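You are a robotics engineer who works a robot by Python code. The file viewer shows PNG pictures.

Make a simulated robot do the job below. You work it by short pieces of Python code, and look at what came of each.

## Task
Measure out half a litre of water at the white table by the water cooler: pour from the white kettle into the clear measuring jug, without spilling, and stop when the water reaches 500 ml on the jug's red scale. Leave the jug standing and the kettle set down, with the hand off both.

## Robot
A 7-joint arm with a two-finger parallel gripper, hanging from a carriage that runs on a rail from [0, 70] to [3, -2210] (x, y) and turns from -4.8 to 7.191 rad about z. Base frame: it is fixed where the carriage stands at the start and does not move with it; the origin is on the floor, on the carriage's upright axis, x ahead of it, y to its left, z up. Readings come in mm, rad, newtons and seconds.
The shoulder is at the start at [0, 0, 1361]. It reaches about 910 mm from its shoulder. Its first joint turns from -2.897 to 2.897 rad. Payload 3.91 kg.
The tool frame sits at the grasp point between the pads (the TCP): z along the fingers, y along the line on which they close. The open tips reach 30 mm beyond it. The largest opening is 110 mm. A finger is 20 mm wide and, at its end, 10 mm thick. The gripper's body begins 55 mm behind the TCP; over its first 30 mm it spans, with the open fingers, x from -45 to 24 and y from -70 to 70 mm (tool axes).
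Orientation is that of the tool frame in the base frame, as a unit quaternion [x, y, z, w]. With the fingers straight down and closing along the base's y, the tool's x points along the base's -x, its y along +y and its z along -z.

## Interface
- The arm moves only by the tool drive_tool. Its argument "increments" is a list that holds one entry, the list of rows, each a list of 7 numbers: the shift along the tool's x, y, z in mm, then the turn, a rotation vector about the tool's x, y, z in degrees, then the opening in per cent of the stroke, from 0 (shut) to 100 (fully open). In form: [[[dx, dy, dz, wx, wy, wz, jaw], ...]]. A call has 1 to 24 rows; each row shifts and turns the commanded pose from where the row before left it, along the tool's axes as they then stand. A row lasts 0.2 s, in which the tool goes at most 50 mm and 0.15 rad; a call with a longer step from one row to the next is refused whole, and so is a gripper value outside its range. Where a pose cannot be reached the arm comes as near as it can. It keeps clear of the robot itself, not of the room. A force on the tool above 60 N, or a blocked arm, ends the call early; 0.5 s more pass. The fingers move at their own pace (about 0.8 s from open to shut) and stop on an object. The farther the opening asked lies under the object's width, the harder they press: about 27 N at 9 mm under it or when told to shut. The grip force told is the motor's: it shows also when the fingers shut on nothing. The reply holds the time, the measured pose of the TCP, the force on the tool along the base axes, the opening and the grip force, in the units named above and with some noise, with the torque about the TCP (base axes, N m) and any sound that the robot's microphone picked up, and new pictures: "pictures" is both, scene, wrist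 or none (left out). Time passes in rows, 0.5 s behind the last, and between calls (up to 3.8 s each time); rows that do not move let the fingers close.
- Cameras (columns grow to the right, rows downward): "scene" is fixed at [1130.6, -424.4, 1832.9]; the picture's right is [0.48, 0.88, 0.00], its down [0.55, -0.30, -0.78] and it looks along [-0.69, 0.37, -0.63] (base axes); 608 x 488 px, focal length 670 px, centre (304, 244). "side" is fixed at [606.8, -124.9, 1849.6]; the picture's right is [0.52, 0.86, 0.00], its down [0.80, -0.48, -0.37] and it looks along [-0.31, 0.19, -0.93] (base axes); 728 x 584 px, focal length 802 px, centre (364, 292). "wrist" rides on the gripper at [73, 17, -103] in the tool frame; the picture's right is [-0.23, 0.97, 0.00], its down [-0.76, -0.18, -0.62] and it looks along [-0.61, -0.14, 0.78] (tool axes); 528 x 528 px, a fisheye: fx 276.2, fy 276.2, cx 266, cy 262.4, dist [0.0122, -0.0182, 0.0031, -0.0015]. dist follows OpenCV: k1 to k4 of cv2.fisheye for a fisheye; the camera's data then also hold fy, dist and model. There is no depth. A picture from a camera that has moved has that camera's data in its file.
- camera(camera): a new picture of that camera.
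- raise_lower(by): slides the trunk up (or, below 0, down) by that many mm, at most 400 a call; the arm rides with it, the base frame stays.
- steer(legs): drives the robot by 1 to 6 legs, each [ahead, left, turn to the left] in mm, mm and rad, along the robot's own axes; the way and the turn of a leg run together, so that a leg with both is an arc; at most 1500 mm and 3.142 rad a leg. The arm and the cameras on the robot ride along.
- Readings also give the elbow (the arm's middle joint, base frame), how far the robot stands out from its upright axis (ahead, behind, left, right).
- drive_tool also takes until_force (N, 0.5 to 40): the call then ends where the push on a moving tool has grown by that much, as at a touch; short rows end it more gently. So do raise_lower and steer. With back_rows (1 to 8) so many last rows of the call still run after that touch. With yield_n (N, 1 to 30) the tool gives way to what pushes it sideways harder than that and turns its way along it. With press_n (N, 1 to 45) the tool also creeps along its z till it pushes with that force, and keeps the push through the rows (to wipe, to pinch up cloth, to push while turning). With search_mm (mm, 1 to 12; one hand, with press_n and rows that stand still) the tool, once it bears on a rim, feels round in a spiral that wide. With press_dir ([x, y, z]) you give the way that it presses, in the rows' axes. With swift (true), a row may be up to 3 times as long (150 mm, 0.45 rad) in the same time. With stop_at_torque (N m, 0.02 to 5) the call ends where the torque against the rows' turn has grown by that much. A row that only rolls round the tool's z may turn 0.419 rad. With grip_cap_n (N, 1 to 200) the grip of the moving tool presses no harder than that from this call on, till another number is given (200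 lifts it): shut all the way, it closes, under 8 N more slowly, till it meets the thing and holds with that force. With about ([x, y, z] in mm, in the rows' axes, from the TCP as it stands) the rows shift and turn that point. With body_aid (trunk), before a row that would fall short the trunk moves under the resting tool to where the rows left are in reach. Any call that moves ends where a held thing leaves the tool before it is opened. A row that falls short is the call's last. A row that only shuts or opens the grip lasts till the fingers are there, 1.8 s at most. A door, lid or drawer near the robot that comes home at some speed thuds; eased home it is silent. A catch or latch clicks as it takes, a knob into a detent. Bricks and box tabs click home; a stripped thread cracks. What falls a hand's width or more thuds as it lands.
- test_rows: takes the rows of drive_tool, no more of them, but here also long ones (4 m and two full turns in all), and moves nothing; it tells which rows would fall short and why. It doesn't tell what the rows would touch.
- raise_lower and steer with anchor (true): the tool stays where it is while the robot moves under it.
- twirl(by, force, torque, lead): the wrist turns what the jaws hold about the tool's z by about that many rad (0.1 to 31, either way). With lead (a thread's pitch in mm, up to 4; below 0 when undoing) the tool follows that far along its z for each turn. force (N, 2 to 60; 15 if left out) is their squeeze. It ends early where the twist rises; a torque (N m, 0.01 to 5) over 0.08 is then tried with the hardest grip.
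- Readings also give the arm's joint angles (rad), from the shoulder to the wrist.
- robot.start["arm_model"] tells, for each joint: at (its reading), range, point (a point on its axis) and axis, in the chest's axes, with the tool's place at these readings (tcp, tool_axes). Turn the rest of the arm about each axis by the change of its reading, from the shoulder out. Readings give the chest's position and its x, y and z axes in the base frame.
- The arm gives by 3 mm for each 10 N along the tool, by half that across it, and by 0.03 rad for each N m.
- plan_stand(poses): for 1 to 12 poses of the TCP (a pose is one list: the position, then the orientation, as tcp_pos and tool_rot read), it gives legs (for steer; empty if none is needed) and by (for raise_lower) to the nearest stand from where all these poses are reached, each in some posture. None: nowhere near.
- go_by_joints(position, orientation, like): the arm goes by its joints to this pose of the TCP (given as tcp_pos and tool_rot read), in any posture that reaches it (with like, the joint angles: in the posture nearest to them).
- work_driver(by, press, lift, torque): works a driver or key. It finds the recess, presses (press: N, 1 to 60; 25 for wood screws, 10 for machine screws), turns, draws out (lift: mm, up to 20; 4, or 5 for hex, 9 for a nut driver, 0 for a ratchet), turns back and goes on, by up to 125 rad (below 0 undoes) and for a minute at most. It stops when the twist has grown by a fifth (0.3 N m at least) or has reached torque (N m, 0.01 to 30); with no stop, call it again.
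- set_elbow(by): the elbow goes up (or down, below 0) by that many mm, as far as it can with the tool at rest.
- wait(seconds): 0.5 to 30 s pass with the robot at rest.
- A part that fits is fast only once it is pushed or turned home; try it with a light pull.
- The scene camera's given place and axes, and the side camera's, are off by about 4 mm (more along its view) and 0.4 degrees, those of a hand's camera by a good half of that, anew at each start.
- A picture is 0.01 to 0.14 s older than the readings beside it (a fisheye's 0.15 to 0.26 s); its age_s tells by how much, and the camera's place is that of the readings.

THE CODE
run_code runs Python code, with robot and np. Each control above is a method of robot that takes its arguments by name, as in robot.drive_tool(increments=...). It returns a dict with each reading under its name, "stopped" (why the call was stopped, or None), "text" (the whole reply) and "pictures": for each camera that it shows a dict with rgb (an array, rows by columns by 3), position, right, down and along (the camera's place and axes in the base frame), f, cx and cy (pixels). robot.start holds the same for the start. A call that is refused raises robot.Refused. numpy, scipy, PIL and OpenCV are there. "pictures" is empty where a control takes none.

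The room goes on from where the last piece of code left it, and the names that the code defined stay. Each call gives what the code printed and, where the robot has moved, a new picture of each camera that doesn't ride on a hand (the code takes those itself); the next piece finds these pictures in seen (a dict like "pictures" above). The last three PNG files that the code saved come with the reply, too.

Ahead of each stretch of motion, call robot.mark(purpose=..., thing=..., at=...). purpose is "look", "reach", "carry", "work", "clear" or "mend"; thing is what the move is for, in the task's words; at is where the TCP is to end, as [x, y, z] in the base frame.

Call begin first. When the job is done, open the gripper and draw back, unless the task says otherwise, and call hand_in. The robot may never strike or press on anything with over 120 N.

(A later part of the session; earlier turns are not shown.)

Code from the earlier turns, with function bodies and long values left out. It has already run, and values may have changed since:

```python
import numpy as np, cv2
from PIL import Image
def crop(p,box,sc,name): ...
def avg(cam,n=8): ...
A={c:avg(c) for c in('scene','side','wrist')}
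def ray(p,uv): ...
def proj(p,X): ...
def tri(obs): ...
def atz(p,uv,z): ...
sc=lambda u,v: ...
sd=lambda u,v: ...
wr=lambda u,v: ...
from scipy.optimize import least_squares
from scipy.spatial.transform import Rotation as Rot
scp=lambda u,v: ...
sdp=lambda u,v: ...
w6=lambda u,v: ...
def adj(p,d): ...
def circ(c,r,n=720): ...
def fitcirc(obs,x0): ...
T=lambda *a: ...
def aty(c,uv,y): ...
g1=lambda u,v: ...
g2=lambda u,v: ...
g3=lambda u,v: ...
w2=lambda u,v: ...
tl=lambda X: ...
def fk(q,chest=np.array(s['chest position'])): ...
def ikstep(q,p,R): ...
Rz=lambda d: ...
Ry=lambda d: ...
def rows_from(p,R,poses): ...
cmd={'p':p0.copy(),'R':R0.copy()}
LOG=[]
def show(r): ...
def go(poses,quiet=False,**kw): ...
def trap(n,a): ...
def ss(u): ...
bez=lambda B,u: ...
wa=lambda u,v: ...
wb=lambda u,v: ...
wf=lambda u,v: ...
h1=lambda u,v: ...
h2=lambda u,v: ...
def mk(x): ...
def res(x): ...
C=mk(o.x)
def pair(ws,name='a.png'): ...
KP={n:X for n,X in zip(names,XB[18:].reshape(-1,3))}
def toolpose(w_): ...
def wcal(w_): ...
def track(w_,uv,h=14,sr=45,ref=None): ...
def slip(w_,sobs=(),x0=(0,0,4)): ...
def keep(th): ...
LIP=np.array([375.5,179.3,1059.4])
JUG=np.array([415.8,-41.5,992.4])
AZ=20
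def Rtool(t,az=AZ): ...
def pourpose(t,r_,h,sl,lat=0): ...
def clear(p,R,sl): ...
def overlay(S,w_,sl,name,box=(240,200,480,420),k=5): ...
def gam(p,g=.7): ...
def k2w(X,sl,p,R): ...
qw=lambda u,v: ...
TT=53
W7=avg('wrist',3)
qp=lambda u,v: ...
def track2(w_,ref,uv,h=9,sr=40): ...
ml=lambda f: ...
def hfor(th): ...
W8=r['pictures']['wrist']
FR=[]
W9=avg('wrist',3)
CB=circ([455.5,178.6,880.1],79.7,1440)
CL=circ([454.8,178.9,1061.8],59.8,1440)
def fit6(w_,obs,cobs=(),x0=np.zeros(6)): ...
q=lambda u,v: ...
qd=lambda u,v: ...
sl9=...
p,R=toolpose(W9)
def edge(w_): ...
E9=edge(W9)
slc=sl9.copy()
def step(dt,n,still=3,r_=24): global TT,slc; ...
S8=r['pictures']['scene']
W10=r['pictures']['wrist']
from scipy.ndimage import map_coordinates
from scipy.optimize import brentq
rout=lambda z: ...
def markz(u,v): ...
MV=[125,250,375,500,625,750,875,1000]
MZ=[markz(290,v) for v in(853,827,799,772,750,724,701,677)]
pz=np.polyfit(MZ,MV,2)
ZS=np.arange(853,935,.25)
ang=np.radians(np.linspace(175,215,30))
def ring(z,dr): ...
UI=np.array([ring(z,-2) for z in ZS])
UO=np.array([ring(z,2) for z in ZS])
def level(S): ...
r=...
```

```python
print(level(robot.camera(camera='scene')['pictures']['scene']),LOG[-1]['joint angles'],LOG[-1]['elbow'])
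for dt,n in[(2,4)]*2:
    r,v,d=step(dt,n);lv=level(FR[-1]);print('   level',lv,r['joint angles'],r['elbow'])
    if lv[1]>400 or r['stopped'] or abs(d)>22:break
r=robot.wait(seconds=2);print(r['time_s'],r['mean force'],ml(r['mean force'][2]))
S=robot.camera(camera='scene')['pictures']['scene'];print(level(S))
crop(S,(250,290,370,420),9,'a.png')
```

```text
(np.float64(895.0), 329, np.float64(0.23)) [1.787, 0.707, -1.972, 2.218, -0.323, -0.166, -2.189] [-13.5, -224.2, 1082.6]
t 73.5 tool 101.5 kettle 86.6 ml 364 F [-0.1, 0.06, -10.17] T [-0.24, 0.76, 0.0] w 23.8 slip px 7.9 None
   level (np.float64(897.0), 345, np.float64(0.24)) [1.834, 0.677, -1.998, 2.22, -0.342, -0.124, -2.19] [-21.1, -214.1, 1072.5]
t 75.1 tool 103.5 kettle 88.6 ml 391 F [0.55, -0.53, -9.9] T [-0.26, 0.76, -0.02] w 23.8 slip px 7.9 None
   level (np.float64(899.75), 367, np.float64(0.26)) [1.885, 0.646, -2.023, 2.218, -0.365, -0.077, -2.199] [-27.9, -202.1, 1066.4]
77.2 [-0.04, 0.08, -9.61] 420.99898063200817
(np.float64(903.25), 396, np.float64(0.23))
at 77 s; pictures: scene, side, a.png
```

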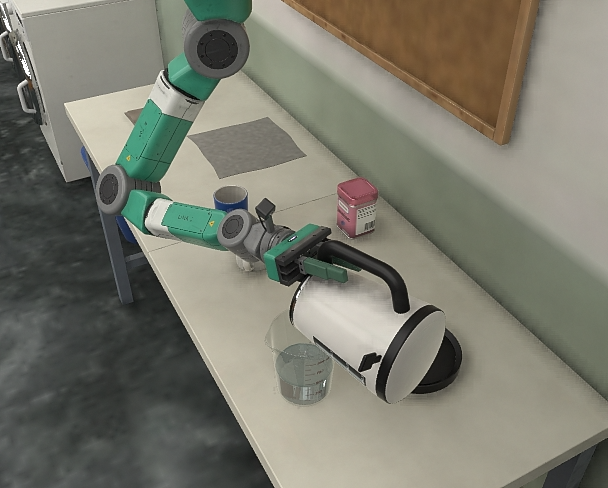

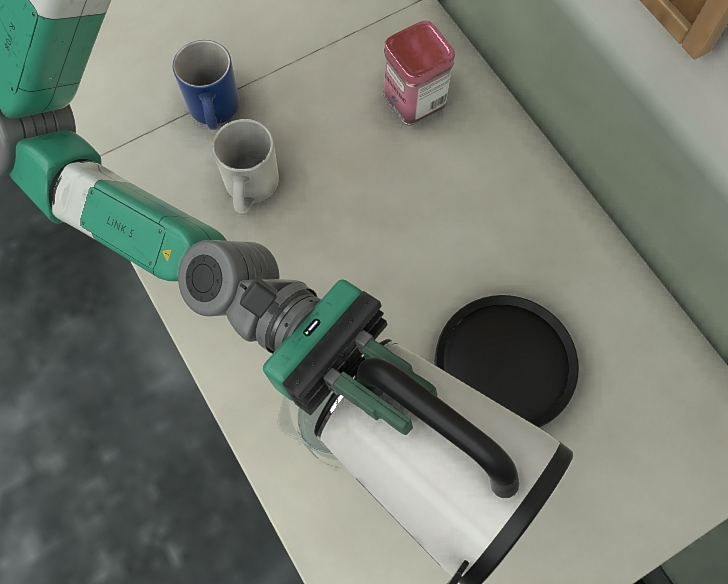

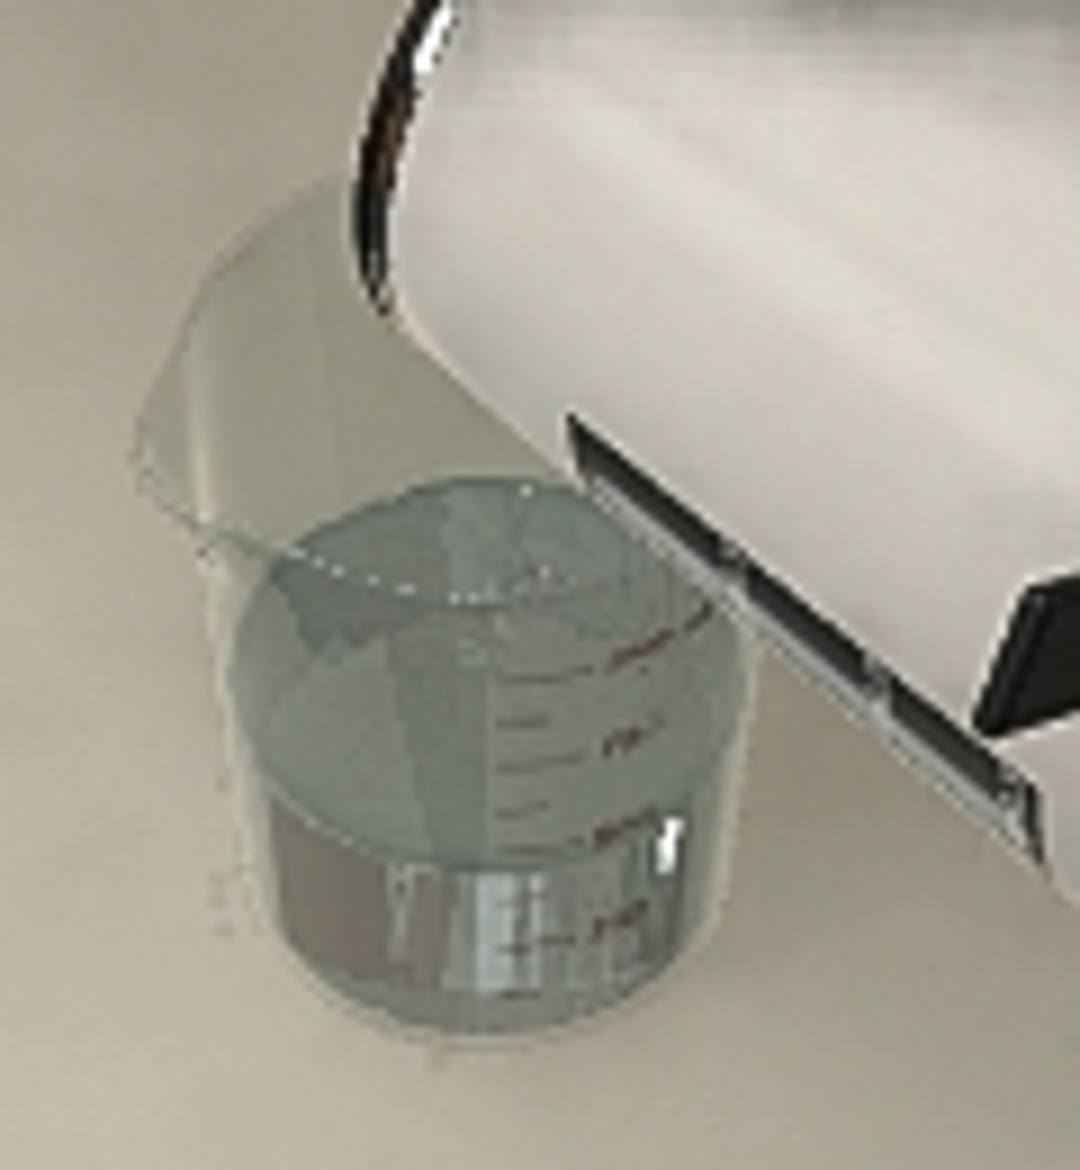

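```python
def hfor(th):return np.interp(th,[48,55,60,65,70,75,85,88.6,90.5,92.5],[38,32,28,25,22,20,18,18,11,7])
for t in(105.5,107.5,110):print(t,clear(*pourpose(t,24,hfor(t+slc[2]),slc,lat=-1.5),slc))
print(level(robot.camera(camera='scene')['pictures']['scene']))
r,v,d=step(3.5,7,still=0);lv=level(FR[-1]);print('   level',lv,r['joint angles'],r['elbow'])
r=robot.wait(seconds=1.5);print(r['time_s'],r['mean force'],ml(r['mean force'][2]))
S=robot.camera(camera='scene')['pictures']['scene'];print(level(S))
crop(S,(250,290,370,420),9,'a.png')
```

```text
105.5 (np.float64(19.6), np.float64(163.4), np.float64(155.0))
107.5 (np.float64(17.1), np.float64(163.7), np.float64(151.0))
110 (np.float64(18.5), np.float64(167.8), np.float64(151.0))
(np.float64(905.25), 412, np.float64(0.24))
t 82.9 tool 107.0 kettle 92.1 ml 432 F [0.1, -0.3, -9.5] T [-0.26, 0.77, 0.01] w 23.8 slip px 7.9 None
   level (np.float64(907.0), 427, np.float64(0.22)) [2.019, 0.574, -2.105, 2.189, -0.401, 0.052, -2.224] [-49.4, -174.7, 1051.0]
84.5 [-0.09, 0.11, -9.32] 450.56065239551475
(np.float64(909.5), 448, np.float64(0.25))
at 85 s; pictures: scene, side, a.png
```

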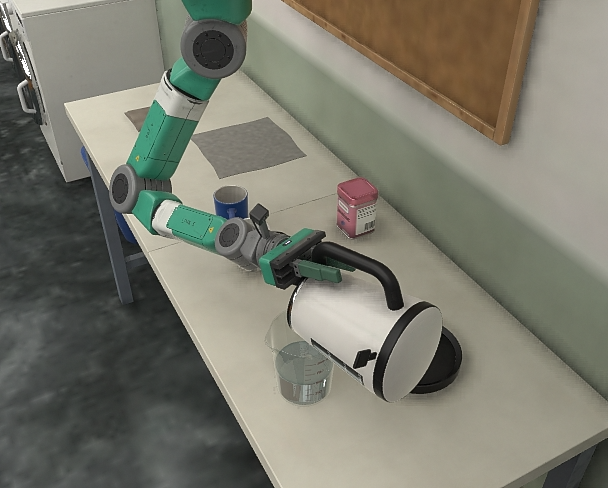

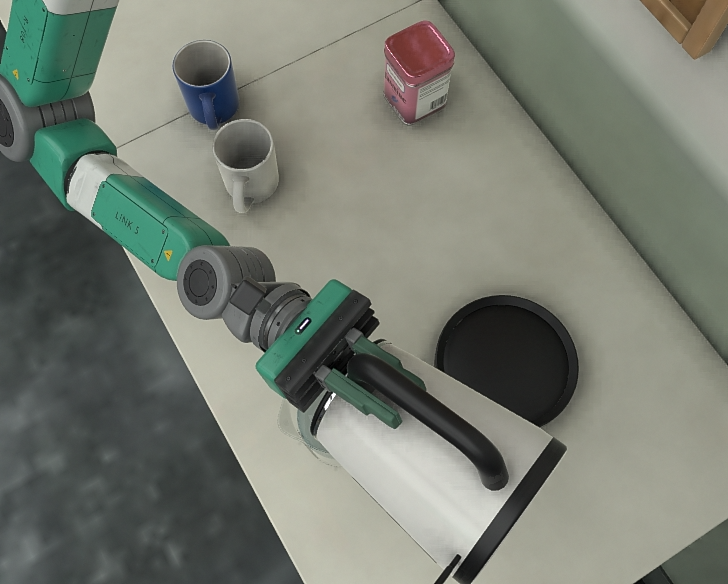

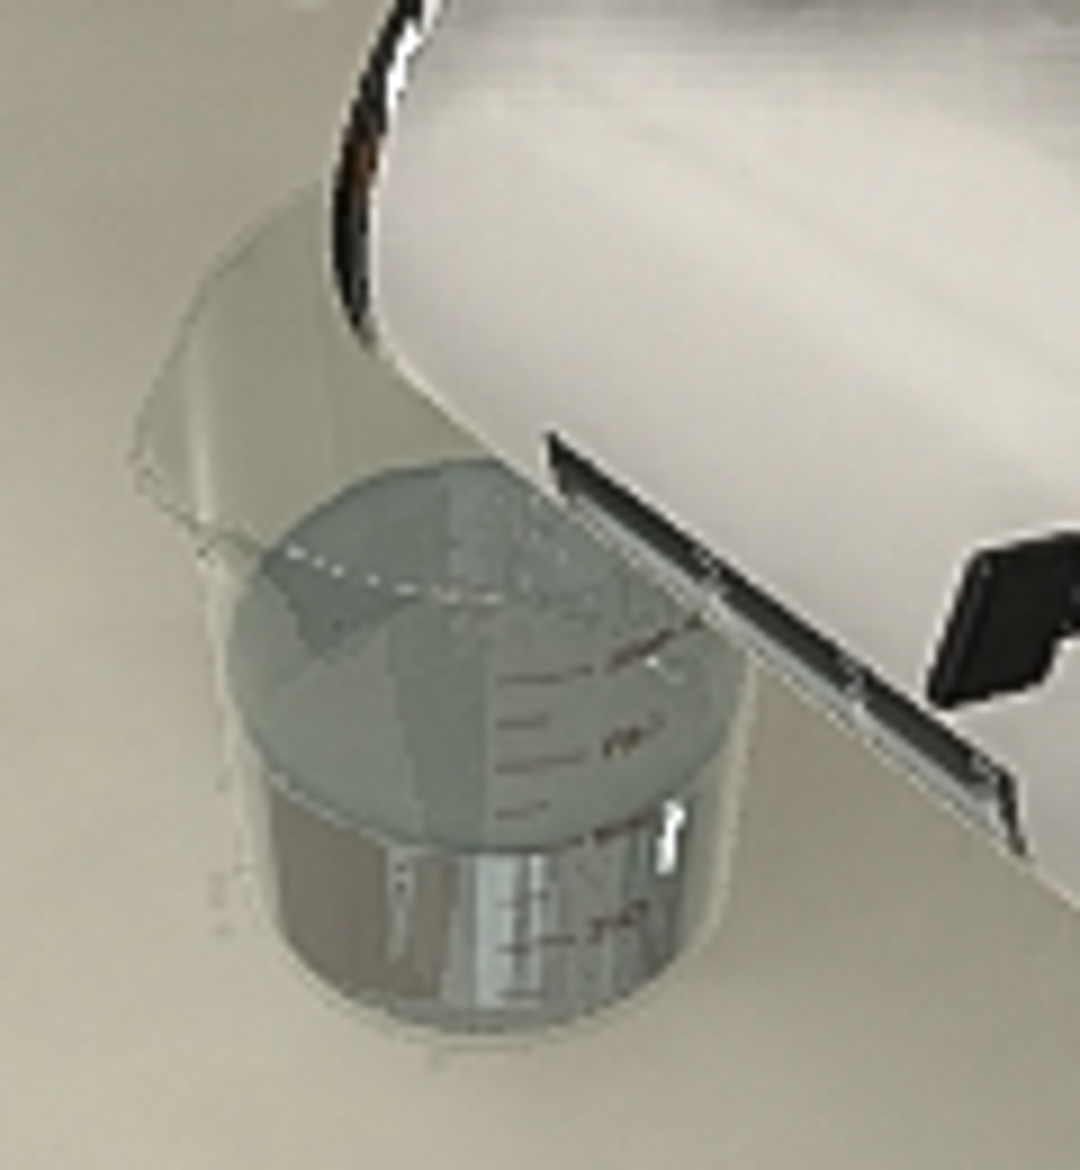

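```python
r=robot.wait(seconds=3);print(r['time_s'],r['mean force'],ml(r['mean force'][2]))
S=avg('scene',4);print(level(S))
def surf(S,z0,draw=None):
    g=S['rgb'][...,0].astype(float)/A['scene']['rgb'][...,0].clip(1);P=[]
    for a_ in list(range(165,250,5))+list(range(262,300,4))+[40,45,50,55]:
        t=np.radians(a_);dr=np.arange(-7,7,.1);U=proj(C['scene'],np.c_[JUG[0]+(rout(z0)-3+dr)*np.cos(t),JUG[1]+(rout(z0)-3+dr)*np.sin(t),np.full(len(dr),z0)])
        if 255<a_<330: continue
        v=map_coordinates(g,[U[:,1],U[:,0]],order=1);e=(v[15:]-v[:-15]).clip(0)**3;i=int(round((e*np.arange(len(e))).sum()/e.sum()+7.5));P.append(U[i])
    g2=S['rgb'].mean(2)
    for u in(284,286,288,290,291,297,298,304,305,306):
        U=proj(C['scene'],circ([*JUG[:2],z0],rout(z0)-3));U=U[U[:,1]>U[:,1].mean()];v0=U[np.abs(U[:,0]-u).argmin(),1]
        vv=np.arange(v0-3,v0+3,.05);ch=S['rgb'][...,2].astype(float);v=map_coordinates(ch,[vv,np.full(len(vv),u)],order=1);e=((v[16:]-v[:-16])*(1 if u>300 else -1)).clip(0)**3+1e-9;P.append([u,(e*vv[8:-8]).sum()/e.sum()])
    P=np.array(P)
    o=least_squares(lambda x:[np.hypot(*(atz(C['scene'],uv,x[0])[:2]-JUG[:2]-x[2]*C['scene']['right'][:2]))-x[1] for uv in P],[z0,52,0],loss='soft_l1',f_scale=.7)
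    print('z,r,lat',o.x.round(2),'ml',np.polyval(pz,o.x[0]).round(),'rms',o.fun.std().round(2));return o.x,P
x,P=surf(S,level(S)[0]+1)
im=np.array(Image.fromarray(S['rgb'].astype(np.uint8)).crop((260,320,350,415)).resize((1080,1140),Image.BICUBIC))
for u in (P+.5-[260,320])*12:cv2.circle(im,(int(u[0]),int(u[1])),2,(255,0,0),-1)
Image.fromarray(im).save('a.png')
```

```text
91.5 [-0.21, 0.1, -8.92] 491.33537206931703
(np.float64(911.25), 463, np.float64(0.26))
z,r,lat [912.45  52.51   1.13] ml 473.0 rms 1.04
at 92 s; pictures: scene, side, a.png
```

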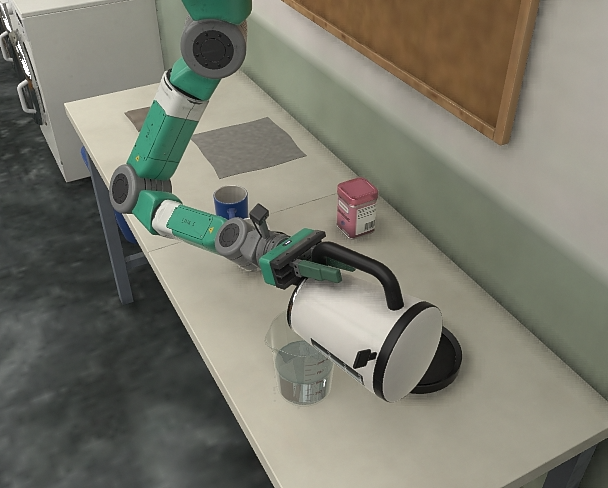

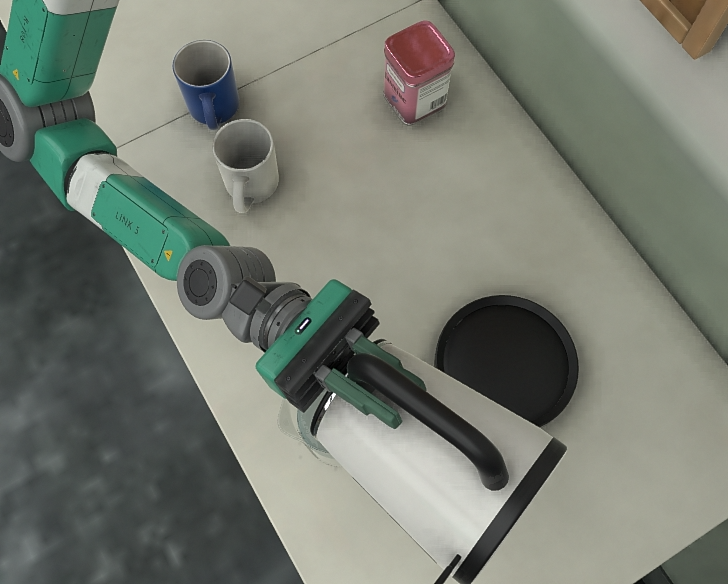

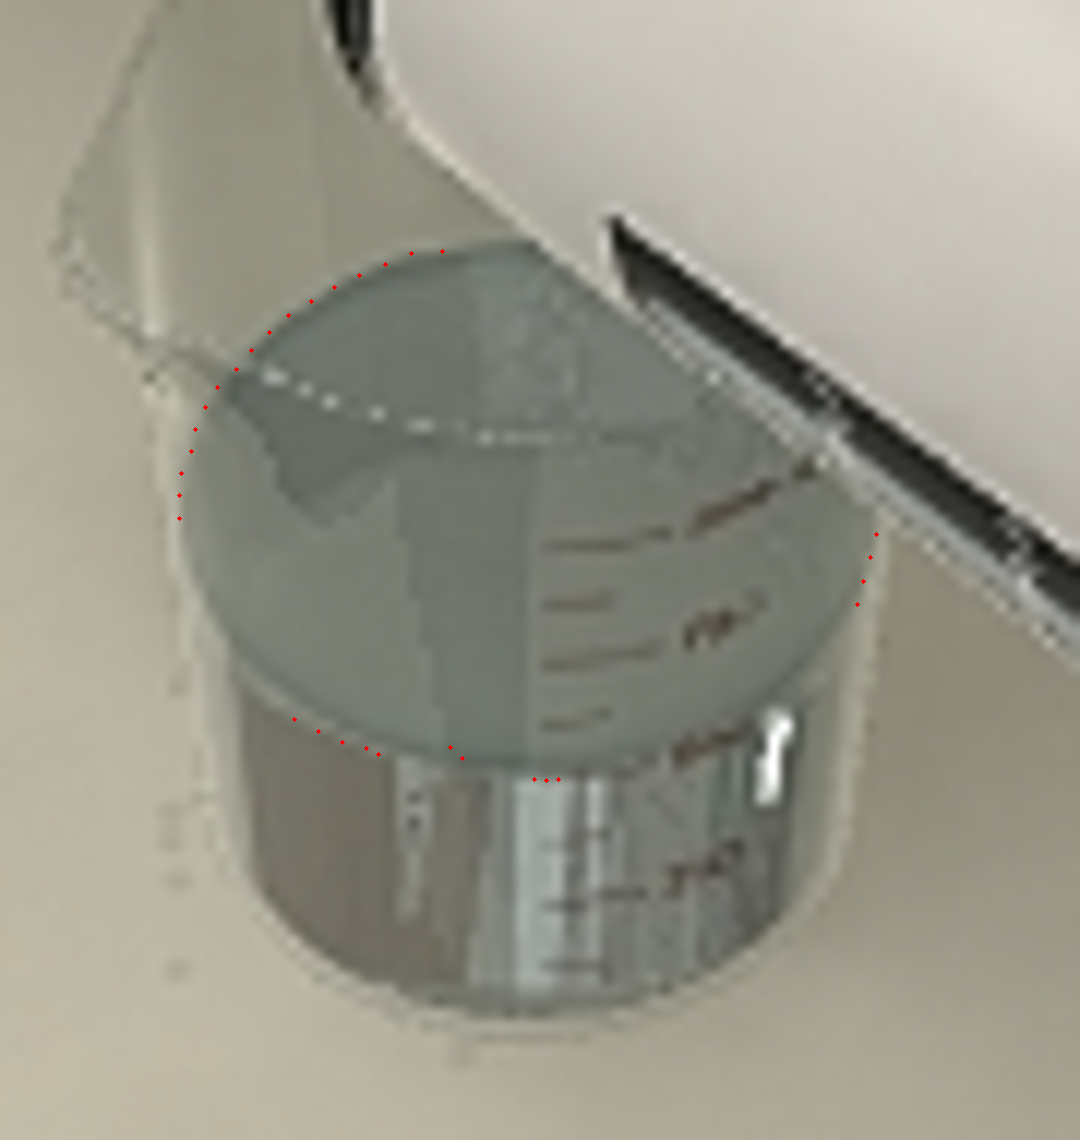

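```python
l0=level(robot.camera(camera='scene')['pictures']['scene']);print(l0)
r,v,d=step(1.8,3,still=0);lv=level(FR[-1]);print(lv)
for i in range(5):
    if lv[1]>=476:break
    robot.wait(seconds=.5);lv=level(robot.camera(camera='scene')['pictures']['scene']);print(lv)
T1=76
poses=[(*pourpose(t,24,hfor(t+slc[2]),slc,lat=-1.5),0) for t in TT+(T1-TT)*trap(14,3)]
print(min(clear(p,R,slc)[0] for p,R,j in poses))
robot.mark(purpose='work',thing='white kettle',at=poses[-1][0].round().tolist())
r=go(poses);TT=T1
r=robot.wait(seconds=3);print(r['time_s'],r['mean force'],ml(r['mean force'][2]),r['joint angles'])
S=avg('scene',4);print(level(S));x,P=surf(S,level(S)[0]+1)
W11=avg('wrist',3);print(edge(W11)-E9)
crop(S,(250,290,370,420),9,'a.png');overlay(S,W11,slc,'b.png',box=(250,230,480,460))
```

```text
(np.float64(914.5), 490, np.float64(0.3))
t 97.0 tool 108.8 kettle 93.9 ml 473 F [-0.4, -0.4, -9.1] T [-0.24, 0.75, -0.02] w 23.8 slip px 7.9 None
(np.float64(914.25), 488, np.float64(0.3))
17.1
t 100.5 p [542.6, 8.8, 1147.3] rot [0.776, 0.137, 0.606, -0.105] F [0.2, -0.3, -8.6] T [-0.09, 0.35, 0.02] w 23.8 27.4 stop None
103.6 [-0.19, 0.06, -9.03] 480.12232415902145 [1.344, 1.112, -1.82, 2.159, 0.037, -0.592, -2.079]
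(np.float64(912.75), 475, np.float64(0.29))
z,r,lat [914.41  52.34   1.12] ml 490.0 rms 1.23
6.760727854230652
lip [21.6  1.2 28.7] clear (np.float64(17.7), np.float64(101.2), np.float64(78.0))
at 104 s; pictures: scene, side, a.png, b.png
```

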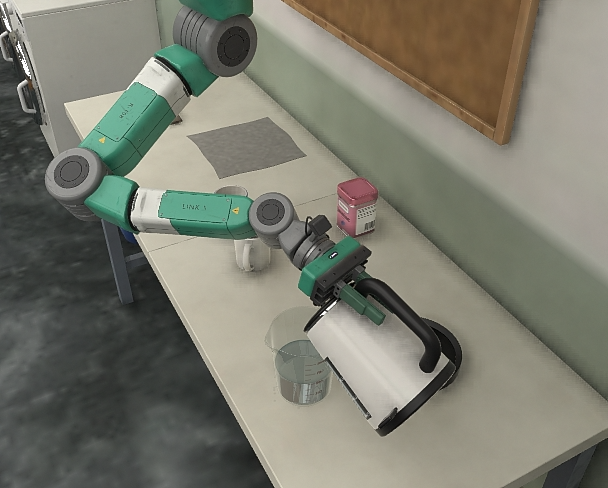

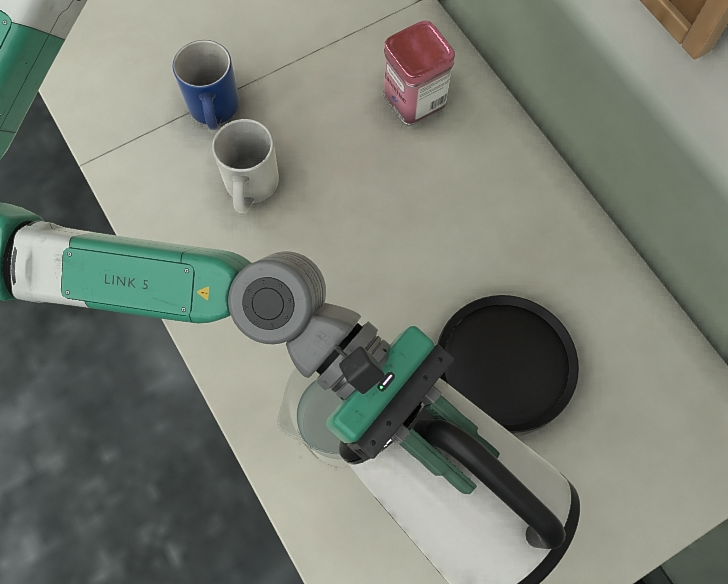

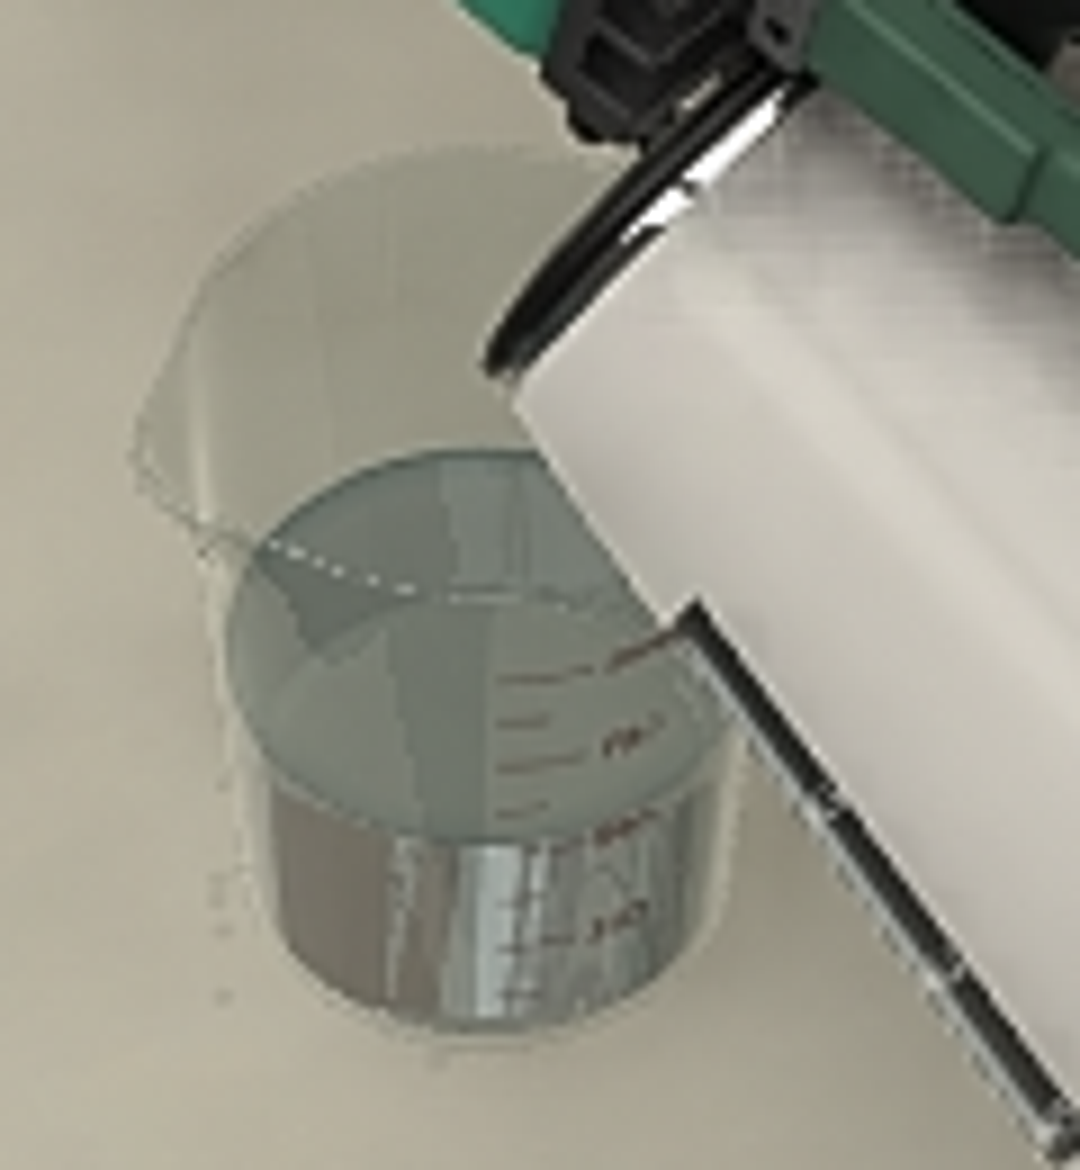

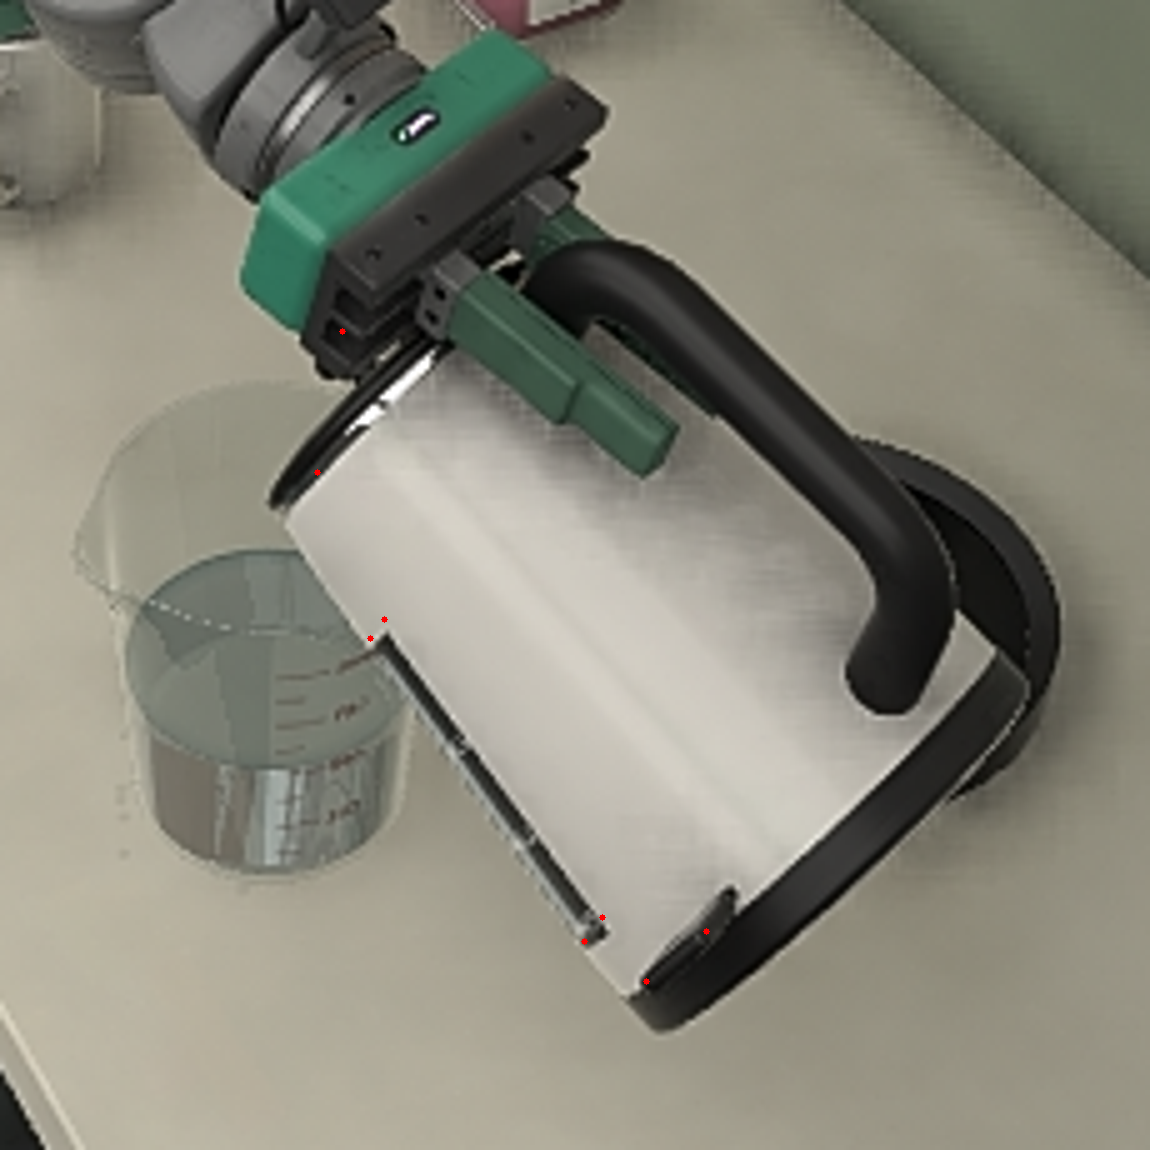

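```python
r=robot.wait(seconds=6);print(r['time_s'],r['mean force'],ml(r['mean force'][2]))
S=avg('scene',6);print(level(S));x,P=surf(S,level(S)[0]+1)
a=cmd['p'].copy();b=np.array([538,178.5,1062.])
BZ=[a,a+[75,45,-5],b+[45,-25,85],b]
back=[]
qq=np.array(r['joint angles'])
for u in trap(24,6):
    t=76+(-4-76)*u;R=Rtool(t,AZ*(1-ss(u*1.1)));p=bez(BZ,u);back.append((p,R,0))
    s1=slc.copy();s2=slc.copy();s2[2]=np.clip(28-t,slc[2],6);s1[2]=np.clip(12-t,slc[2],6)
    qq=ikstep(qq,p,R);print(round(t),p.round(),clear(p,R,s1),clear(p,R,s2),qq[6].round(2))
print(robot.test_rows(increments=[rows_from(cmd['p'],cmd['R'],back)])['text'])
```

```text
110.1 [0.1, -0.06, -8.94] 489.296636085627
(np.float64(912.5), 473, np.float64(0.29))
z,r,lat [914.39  52.41   1.23] ml 489.0 rms 1.28
75 [ 546.   10. 1148.] (np.float64(18.0), np.float64(102.0), np.float64(76.0)) (np.float64(18.0), np.float64(102.0), np.float64(76.0)) -2.08
74 [ 550.   13. 1148.] (np.float64(19.8), np.float64(100.0), np.float64(75.0)) (np.float64(19.8), np.float64(100.0), np.float64(75.0)) -2.07
72 [ 555.   16. 1148.] (np.float64(22.7), np.float64(96.9), np.float64(73.0)) (np.float64(22.7), np.float64(96.9), np.float64(73.0)) -2.07
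69 [ 562.   22. 1147.] (np.float64(26.7), np.float64(92.5), np.float64(71.0)) (np.float64(26.7), np.float64(92.5), np.float64(71.0)) -2.06
65 [ 568.   29. 1147.] (np.float64(32.1), np.float64(86.7), np.float64(69.0)) (np.float64(32.1), np.float64(86.7), np.float64(69.0)) -2.06
61 [ 575.   38. 1146.] (np.float64(36.5), np.float64(79.3), np.float64(68.0)) (np.float64(36.5), np.float64(79.3), np.float64(68.0)) -2.05
57 [ 580.   48. 1145.] (np.float64(40.1), np.float64(71.6), np.float64(68.0)) (np.float64(40.1), np.float64(71.6), np.float64(68.0)) -2.05
53 [ 584.   59. 1144.] (np.float64(42.9), np.float64(64.4), np.float64(69.0)) (np.float64(42.9), np.float64(64.4), np.float64(69.0)) -2.04
49 [ 586.   69. 1142.] (np.float64(44.9), np.float64(58.5), np.float64(71.0)) (np.float64(44.9), np.float64(58.5), np.float64(71.0)) -2.04
44 [ 587.   80. 1140.] (np.float64(39.8), np.float64(55.1), np.float64(74.0)) (np.float64(39.8), np.float64(55.1), np.float64(74.0)) -2.03
40 [ 587.   90. 1138.] (np.float64(34.0), np.float64(54.9), np.float64(77.0)) (np.float64(39.2), np.float64(52.8), np.float64(74.0)) -2.03
36 [ 586.  101. 1135.] (np.float64(28.0), np.float64(57.4), np.float64(81.0)) (np.float64(41.7), np.float64(49.7), np.float64(73.0)) -2.02
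32 [ 584.  112. 1132.] (np.float64(22.2), np.float64(61.5), np.float64(85.0)) (np.float64(44.2), np.float64(46.6), np.float64(70.0)) -2.02
28 [ 581.  122. 1127.] (np.float64(17.2), np.float64(66.1), np.float64(90.0)) (np.float64(46.7), np.float64(43.2), np.float64(67.0)) -2.02
23 [ 577.  132. 1122.] (np.float64(21.1), np.float64(63.4), np.float64(87.0)) (np.float64(49.2), np.float64(39.1), np.float64(63.0)) -2.02
19 [ 572.  141. 1116.] (np.float64(26.5), np.float64(58.2), np.float64(82.0)) (np.float64(47.6), np.float64(36.9), np.float64(61.0)) -2.03
15 [ 567.  150. 1109.] (np.float64(32.0), np.float64(51.9), np.float64(76.0)) (np.float64(44.7), np.float64(36.2), np.float64(60.0)) -2.04
11 [ 561.  158. 1101.] (np.float64(37.0), np.float64(44.4), np.float64(68.0)) (np.float64(42.8), np.float64(35.4), np.float64(59.0)) -2.05
7 [ 555.  165. 1091.] (np.float64(41.6), np.float64(35.5), np.float64(60.0)) (np.float64(42.1), np.float64(34.4), np.float64(58.0)) -2.07
3 [ 550.  170. 1082.] (np.float64(40.3), np.float64(33.5), np.float64(57.0)) (np.float64(40.3), np.float64(33.5), np.float64(57.0)) -2.09
0 [ 545.  174. 1075.] (np.float64(38.7), np.float64(32.5), np.float64(56.0)) (np.float64(38.7), np.float64(32.5), np.float64(56.0)) -2.11
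-2 [ 542.  176. 1069.] (np.float64(38.2), np.float64(31.6), np.float64(56.0)) (np.float64(38.2), np.float64(31.6), np.float64(56.0)) -2.12
-3 [ 539.  178. 1064.] (np.float64(38.2), np.float64(31.0), np.float64(55.0)) (np.float64(38.2), np.float64(31.0), np.float64(55.0)) -2.13
-4 [ 538.  178. 1062.] (np.float64(38.3), np.float64(30.6), np.float64(55.0)) (np.float64(38.3), np.float64(30.6), np.float64(55.0)) -2.13
every row is in reach
at 110 s; pictures: scene, side
```

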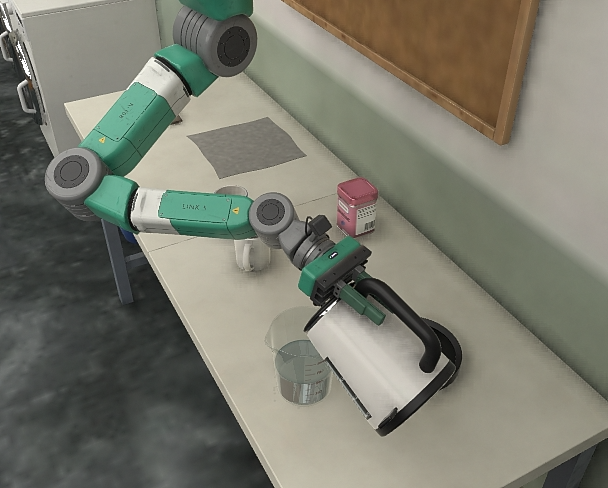

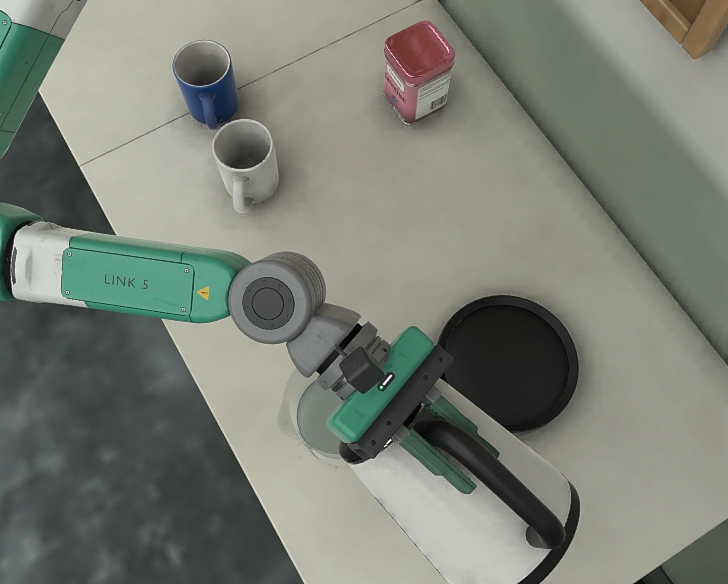

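```python
a=cmd['p'].copy();b=np.array([539,178.5,1058.])
BZ=[a,a+[90,50,-5],b+[60,-15,85],b]
back=[(bez(BZ,u),Rtool(76+(-5-76)*u,AZ*(1-ss(u*1.1))),0) for u in trap(24,6)]
t=robot.test_rows(increments=[rows_from(cmd['p'],cmd['R'],back)])['text'];print(t)
robot.mark(purpose='carry',thing='white kettle',at=[535,178,1020])
r=go(back);TT=-5;print(r['text'])
r=robot.wait(seconds=.5);show(r)
W12=avg('wrist',3);S12=avg('scene',5);D12=avg('side',3)
crop(gam(S12),(350,210,520,410),5.5,'a.png')
crop(gam(D12),(410,220,690,480),4,'b.png')
crop(gam(W12),(190,60,420,290),5,'c.png')
```

```text
every row is in reach
t 116.3 p [536.9, 178.0, 1056.6] rot [0.999, 0.004, -0.043, 0.0] F [-0.5, 0.6, -8.6] T [-0.03, -0.34, -0.01] w 24.0 27.3 stop None
time_s: 116.3
tcp_pos: [536.9, 178.0, 1056.6]
tool_rot: [0.999, 0.004, -0.043, 0.0]
wrist_force: [-0.5, 0.6, -8.6]
torque: [-0.03, -0.34, -0.01]
width: 24.0
finger_force: 27.3
joint angles: [0.368, 1.388, -1.609, 1.363, 1.471, -1.541, -2.149]
elbow: [338.8, -93.4, 1293.1]
joints allow a turn about the tool's z of: [5.236, -0.698]
trunk travel left (down, up): [-283.0, 297.0]
robot x, y, heading: [-1.2, 0.9, 0.0]
stands out: [647.0, 94.0, 235.0, 161.0]
chest position: [0.2, 0.1, 1360.2]
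chest axes: [[1.0, 0.0, -0.0005], [0.0, 1.0, -0.0002], [0.0005, 0.0002, 1.0]]
t 116.8 p [537.2, 177.6, 1056.7] rot [0.999, 0.004, -0.043, 0.0] F [0.1, 0.0, -8.9] T [0.02, -0.37, 0.01] w 24.0 26.6 stop None
at 118 s; pictures: scene, side, a.png, b.png, c.png
```

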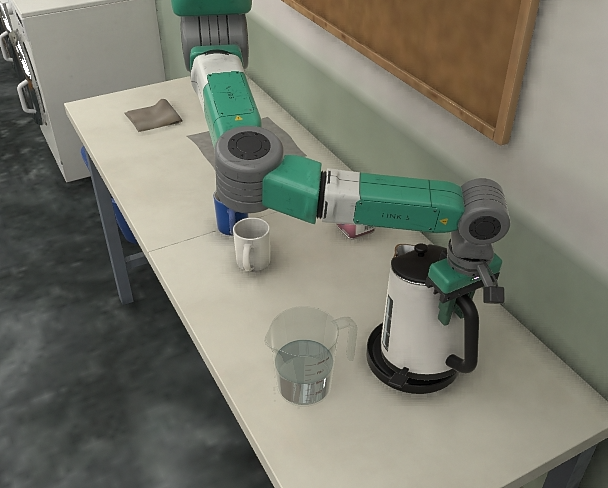

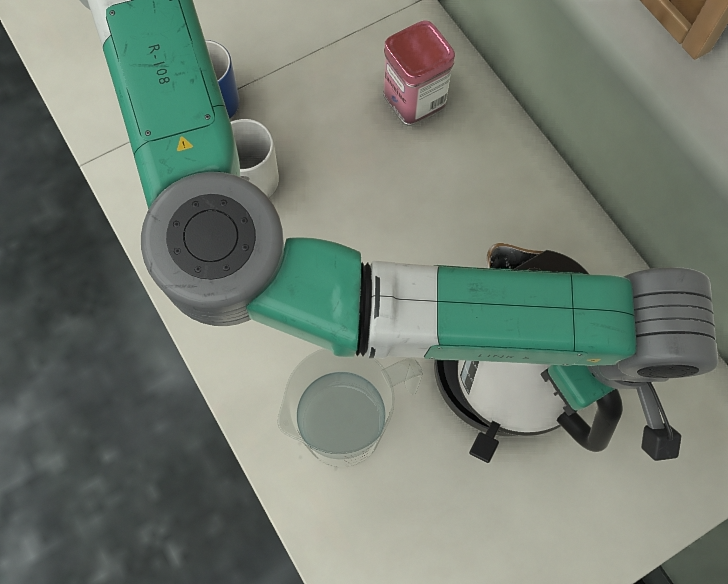

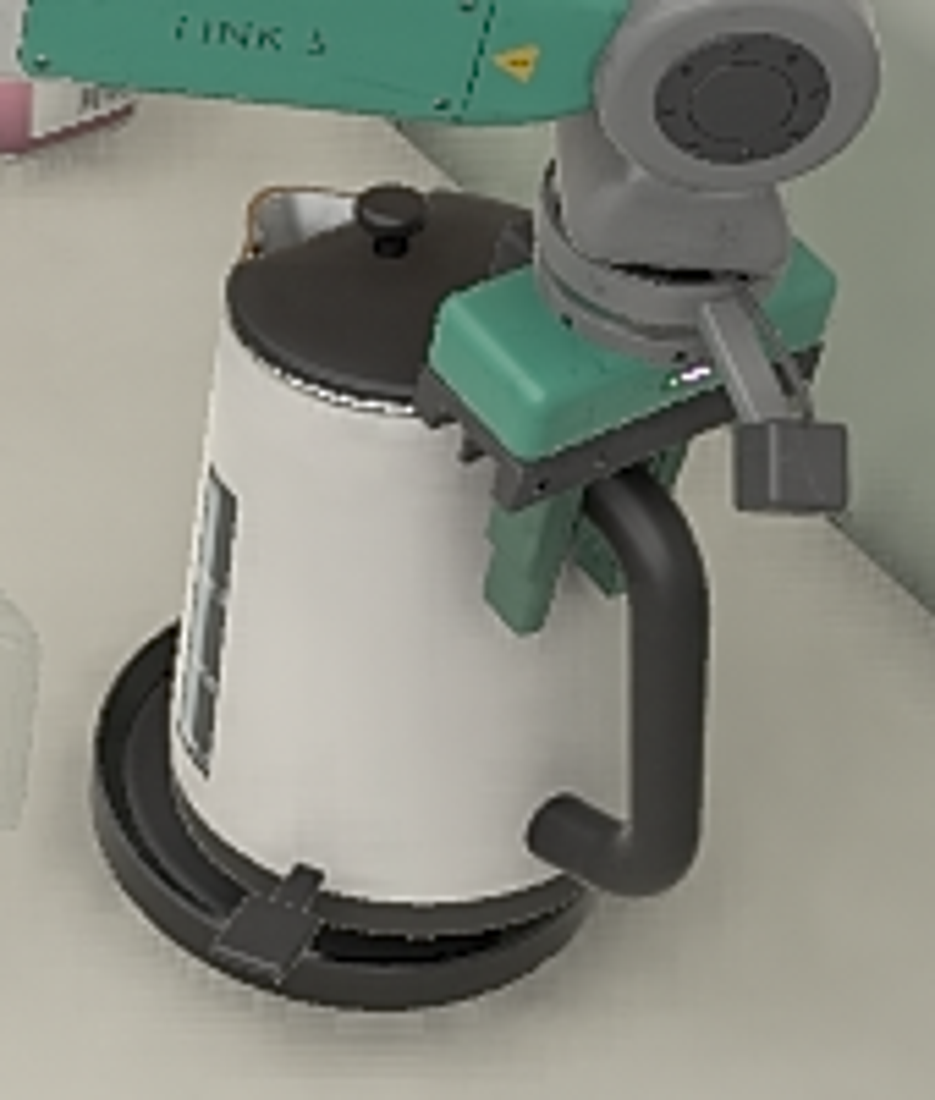

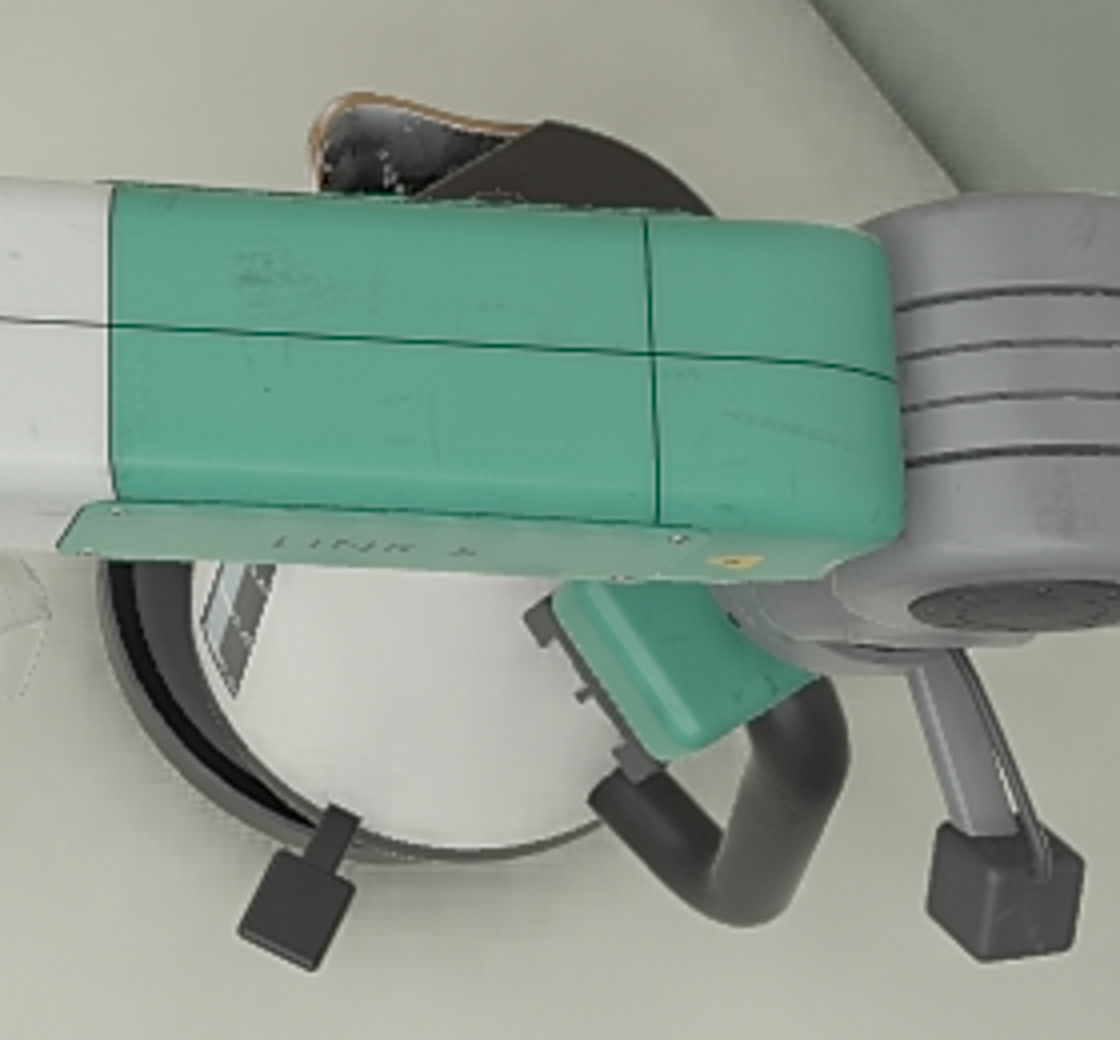

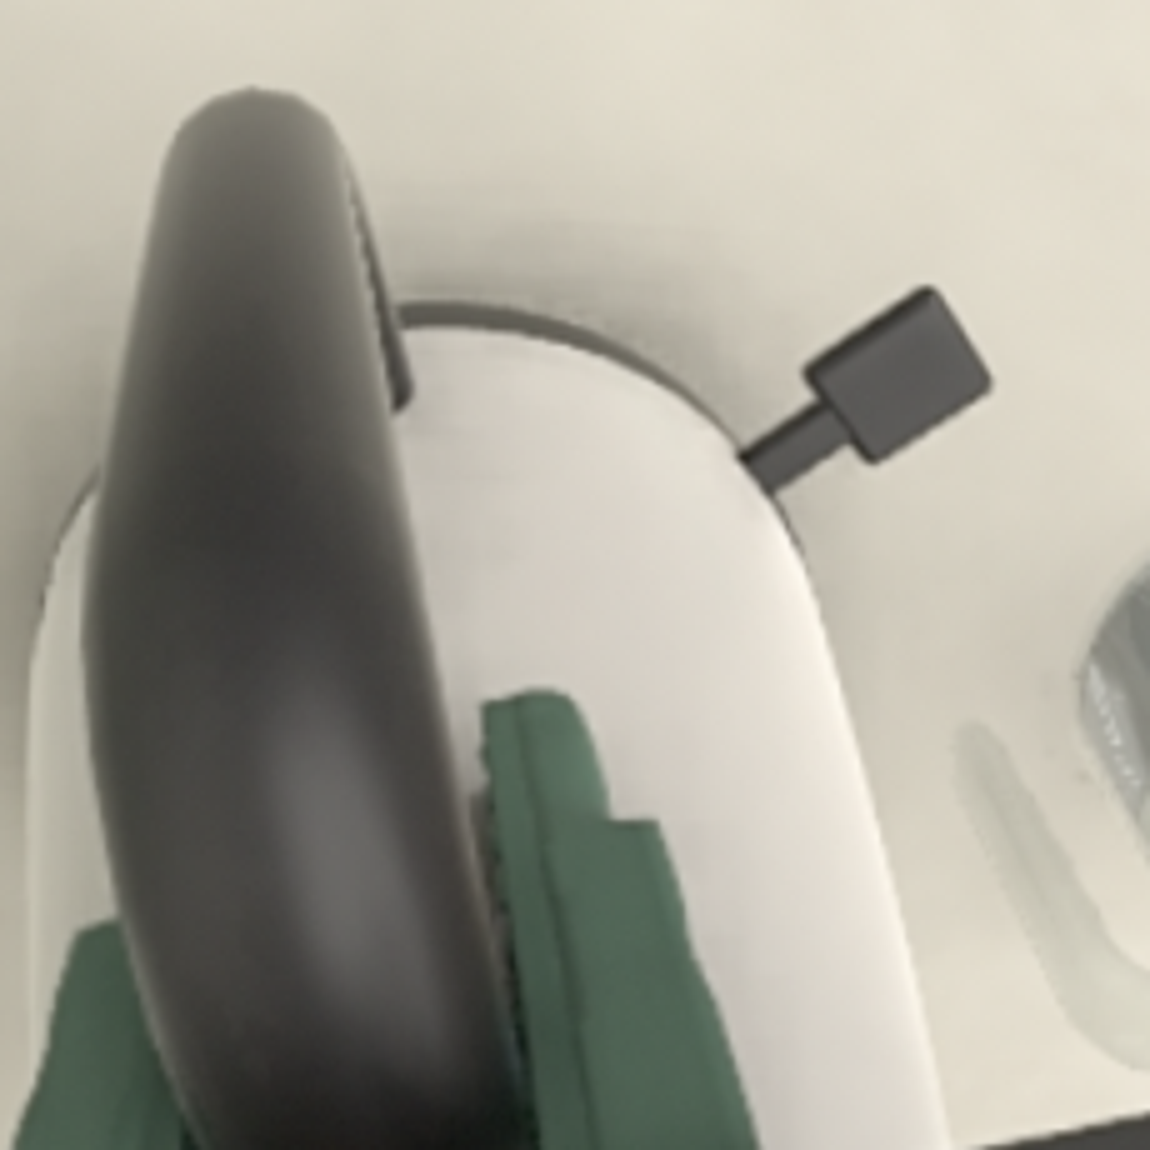

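```python
q=lambda u,v:np.array([350+u/5.5-.5,210+v/5.5-.5]);qd=lambda u,v:np.array([410+u/4-.5,220+v/4-.5]);qw=lambda u,v:np.array([190+u/5-.5,60+v/5-.5])
sl12=fit6(W12,[('sw1','scene',q(215,945)),('sw2','scene',q(281,976)),('wTR','scene',q(238,497)),('wTL','scene',q(212,465)),('wBR','scene',q(207,779)),('wBL','scene',q(177,738)),('tip','scene',q(264,191)),('knob','scene',q(391,209)),
 ('tip','side',qd(340,96)),('lidR','side',qd(548,120)),('sw1','side',qd(236,930)),('sw2','side',qd(316,971)),('wBR','side',qd(235,700)),('wBL','side',qd(198,625)),('sw1','w',qw(995,383)),('sw2','w',qw(931,284))],
 [(CB,'scene',q(*u)) for u in[(420,903),(520,890),(230,838),(340,896)]]+[(CB,'side',qd(*u)) for u in[(460,848),(560,834),(260,762),(195,630)]]+[(CB,'w',qw(*u)) for u in[(440,326),(580,346),(680,397),(60,552)]],np.array([0,-8,9,0,0,0.]))
p,R=toolpose(W12)
o0=np.array([455.5,178.6,865]);Y=k2w(np.array([o0,o0+[1,0,0],o0+[0,1,0],o0+[0,0,1]]),sl12,p,R);Rk=(Y[1:]-Y[0]).T
print('bottom',Y[0].round(1),'rot',Rot.from_matrix(Rk).as_rotvec(degrees=True).round(1))
pT=o0+Rk.T@(cmd['p']-Y[0]);RT=Rk.T@cmd['R'];print(p.round(1),cmd['p'],pT.round(1),Rot.from_matrix(RT).as_quat().round(3))
print(robot.test_rows(increments=[rows_from(cmd['p'],cmd['R'],[(pT+[0,0,12],RT,0),(pT-[0,0,5],RT,0)])])['text'])
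```

```text
slip [-6.4 -9.4 12.9  0.4 -0.2  0.2] res [-0.9  0.7  0.4 -1.  -0.3 -0.1 -0.2 -0.6 -0.1 -0.7 -0.3 -0.3  0.7 -0.9
  0.7 -0.4 -0.3  0.6 -0.3 -0.1  0.2 -0.1 -0.4 -1.2 -0.1 -0.6  0.7 -0.3
 -0.7 -0.7 -0.4 -0.   0.2  0.5 -1.4  0.6 -0.2  0.1  0.1 -1.3 -0.9 -0.8
 -1.4 -0.1]
bottom [481.1 178.1 889.9] rot [ 0.  -8.4  0.6]
[ 537.8  178.9 1056.6] [ 539.   178.5 1058. ] [ 537.2  178.3 1022.9] [ 0.993 -0.003 -0.117 -0.   ]
every row is in reach
at 121 s; pictures: scene, side
```

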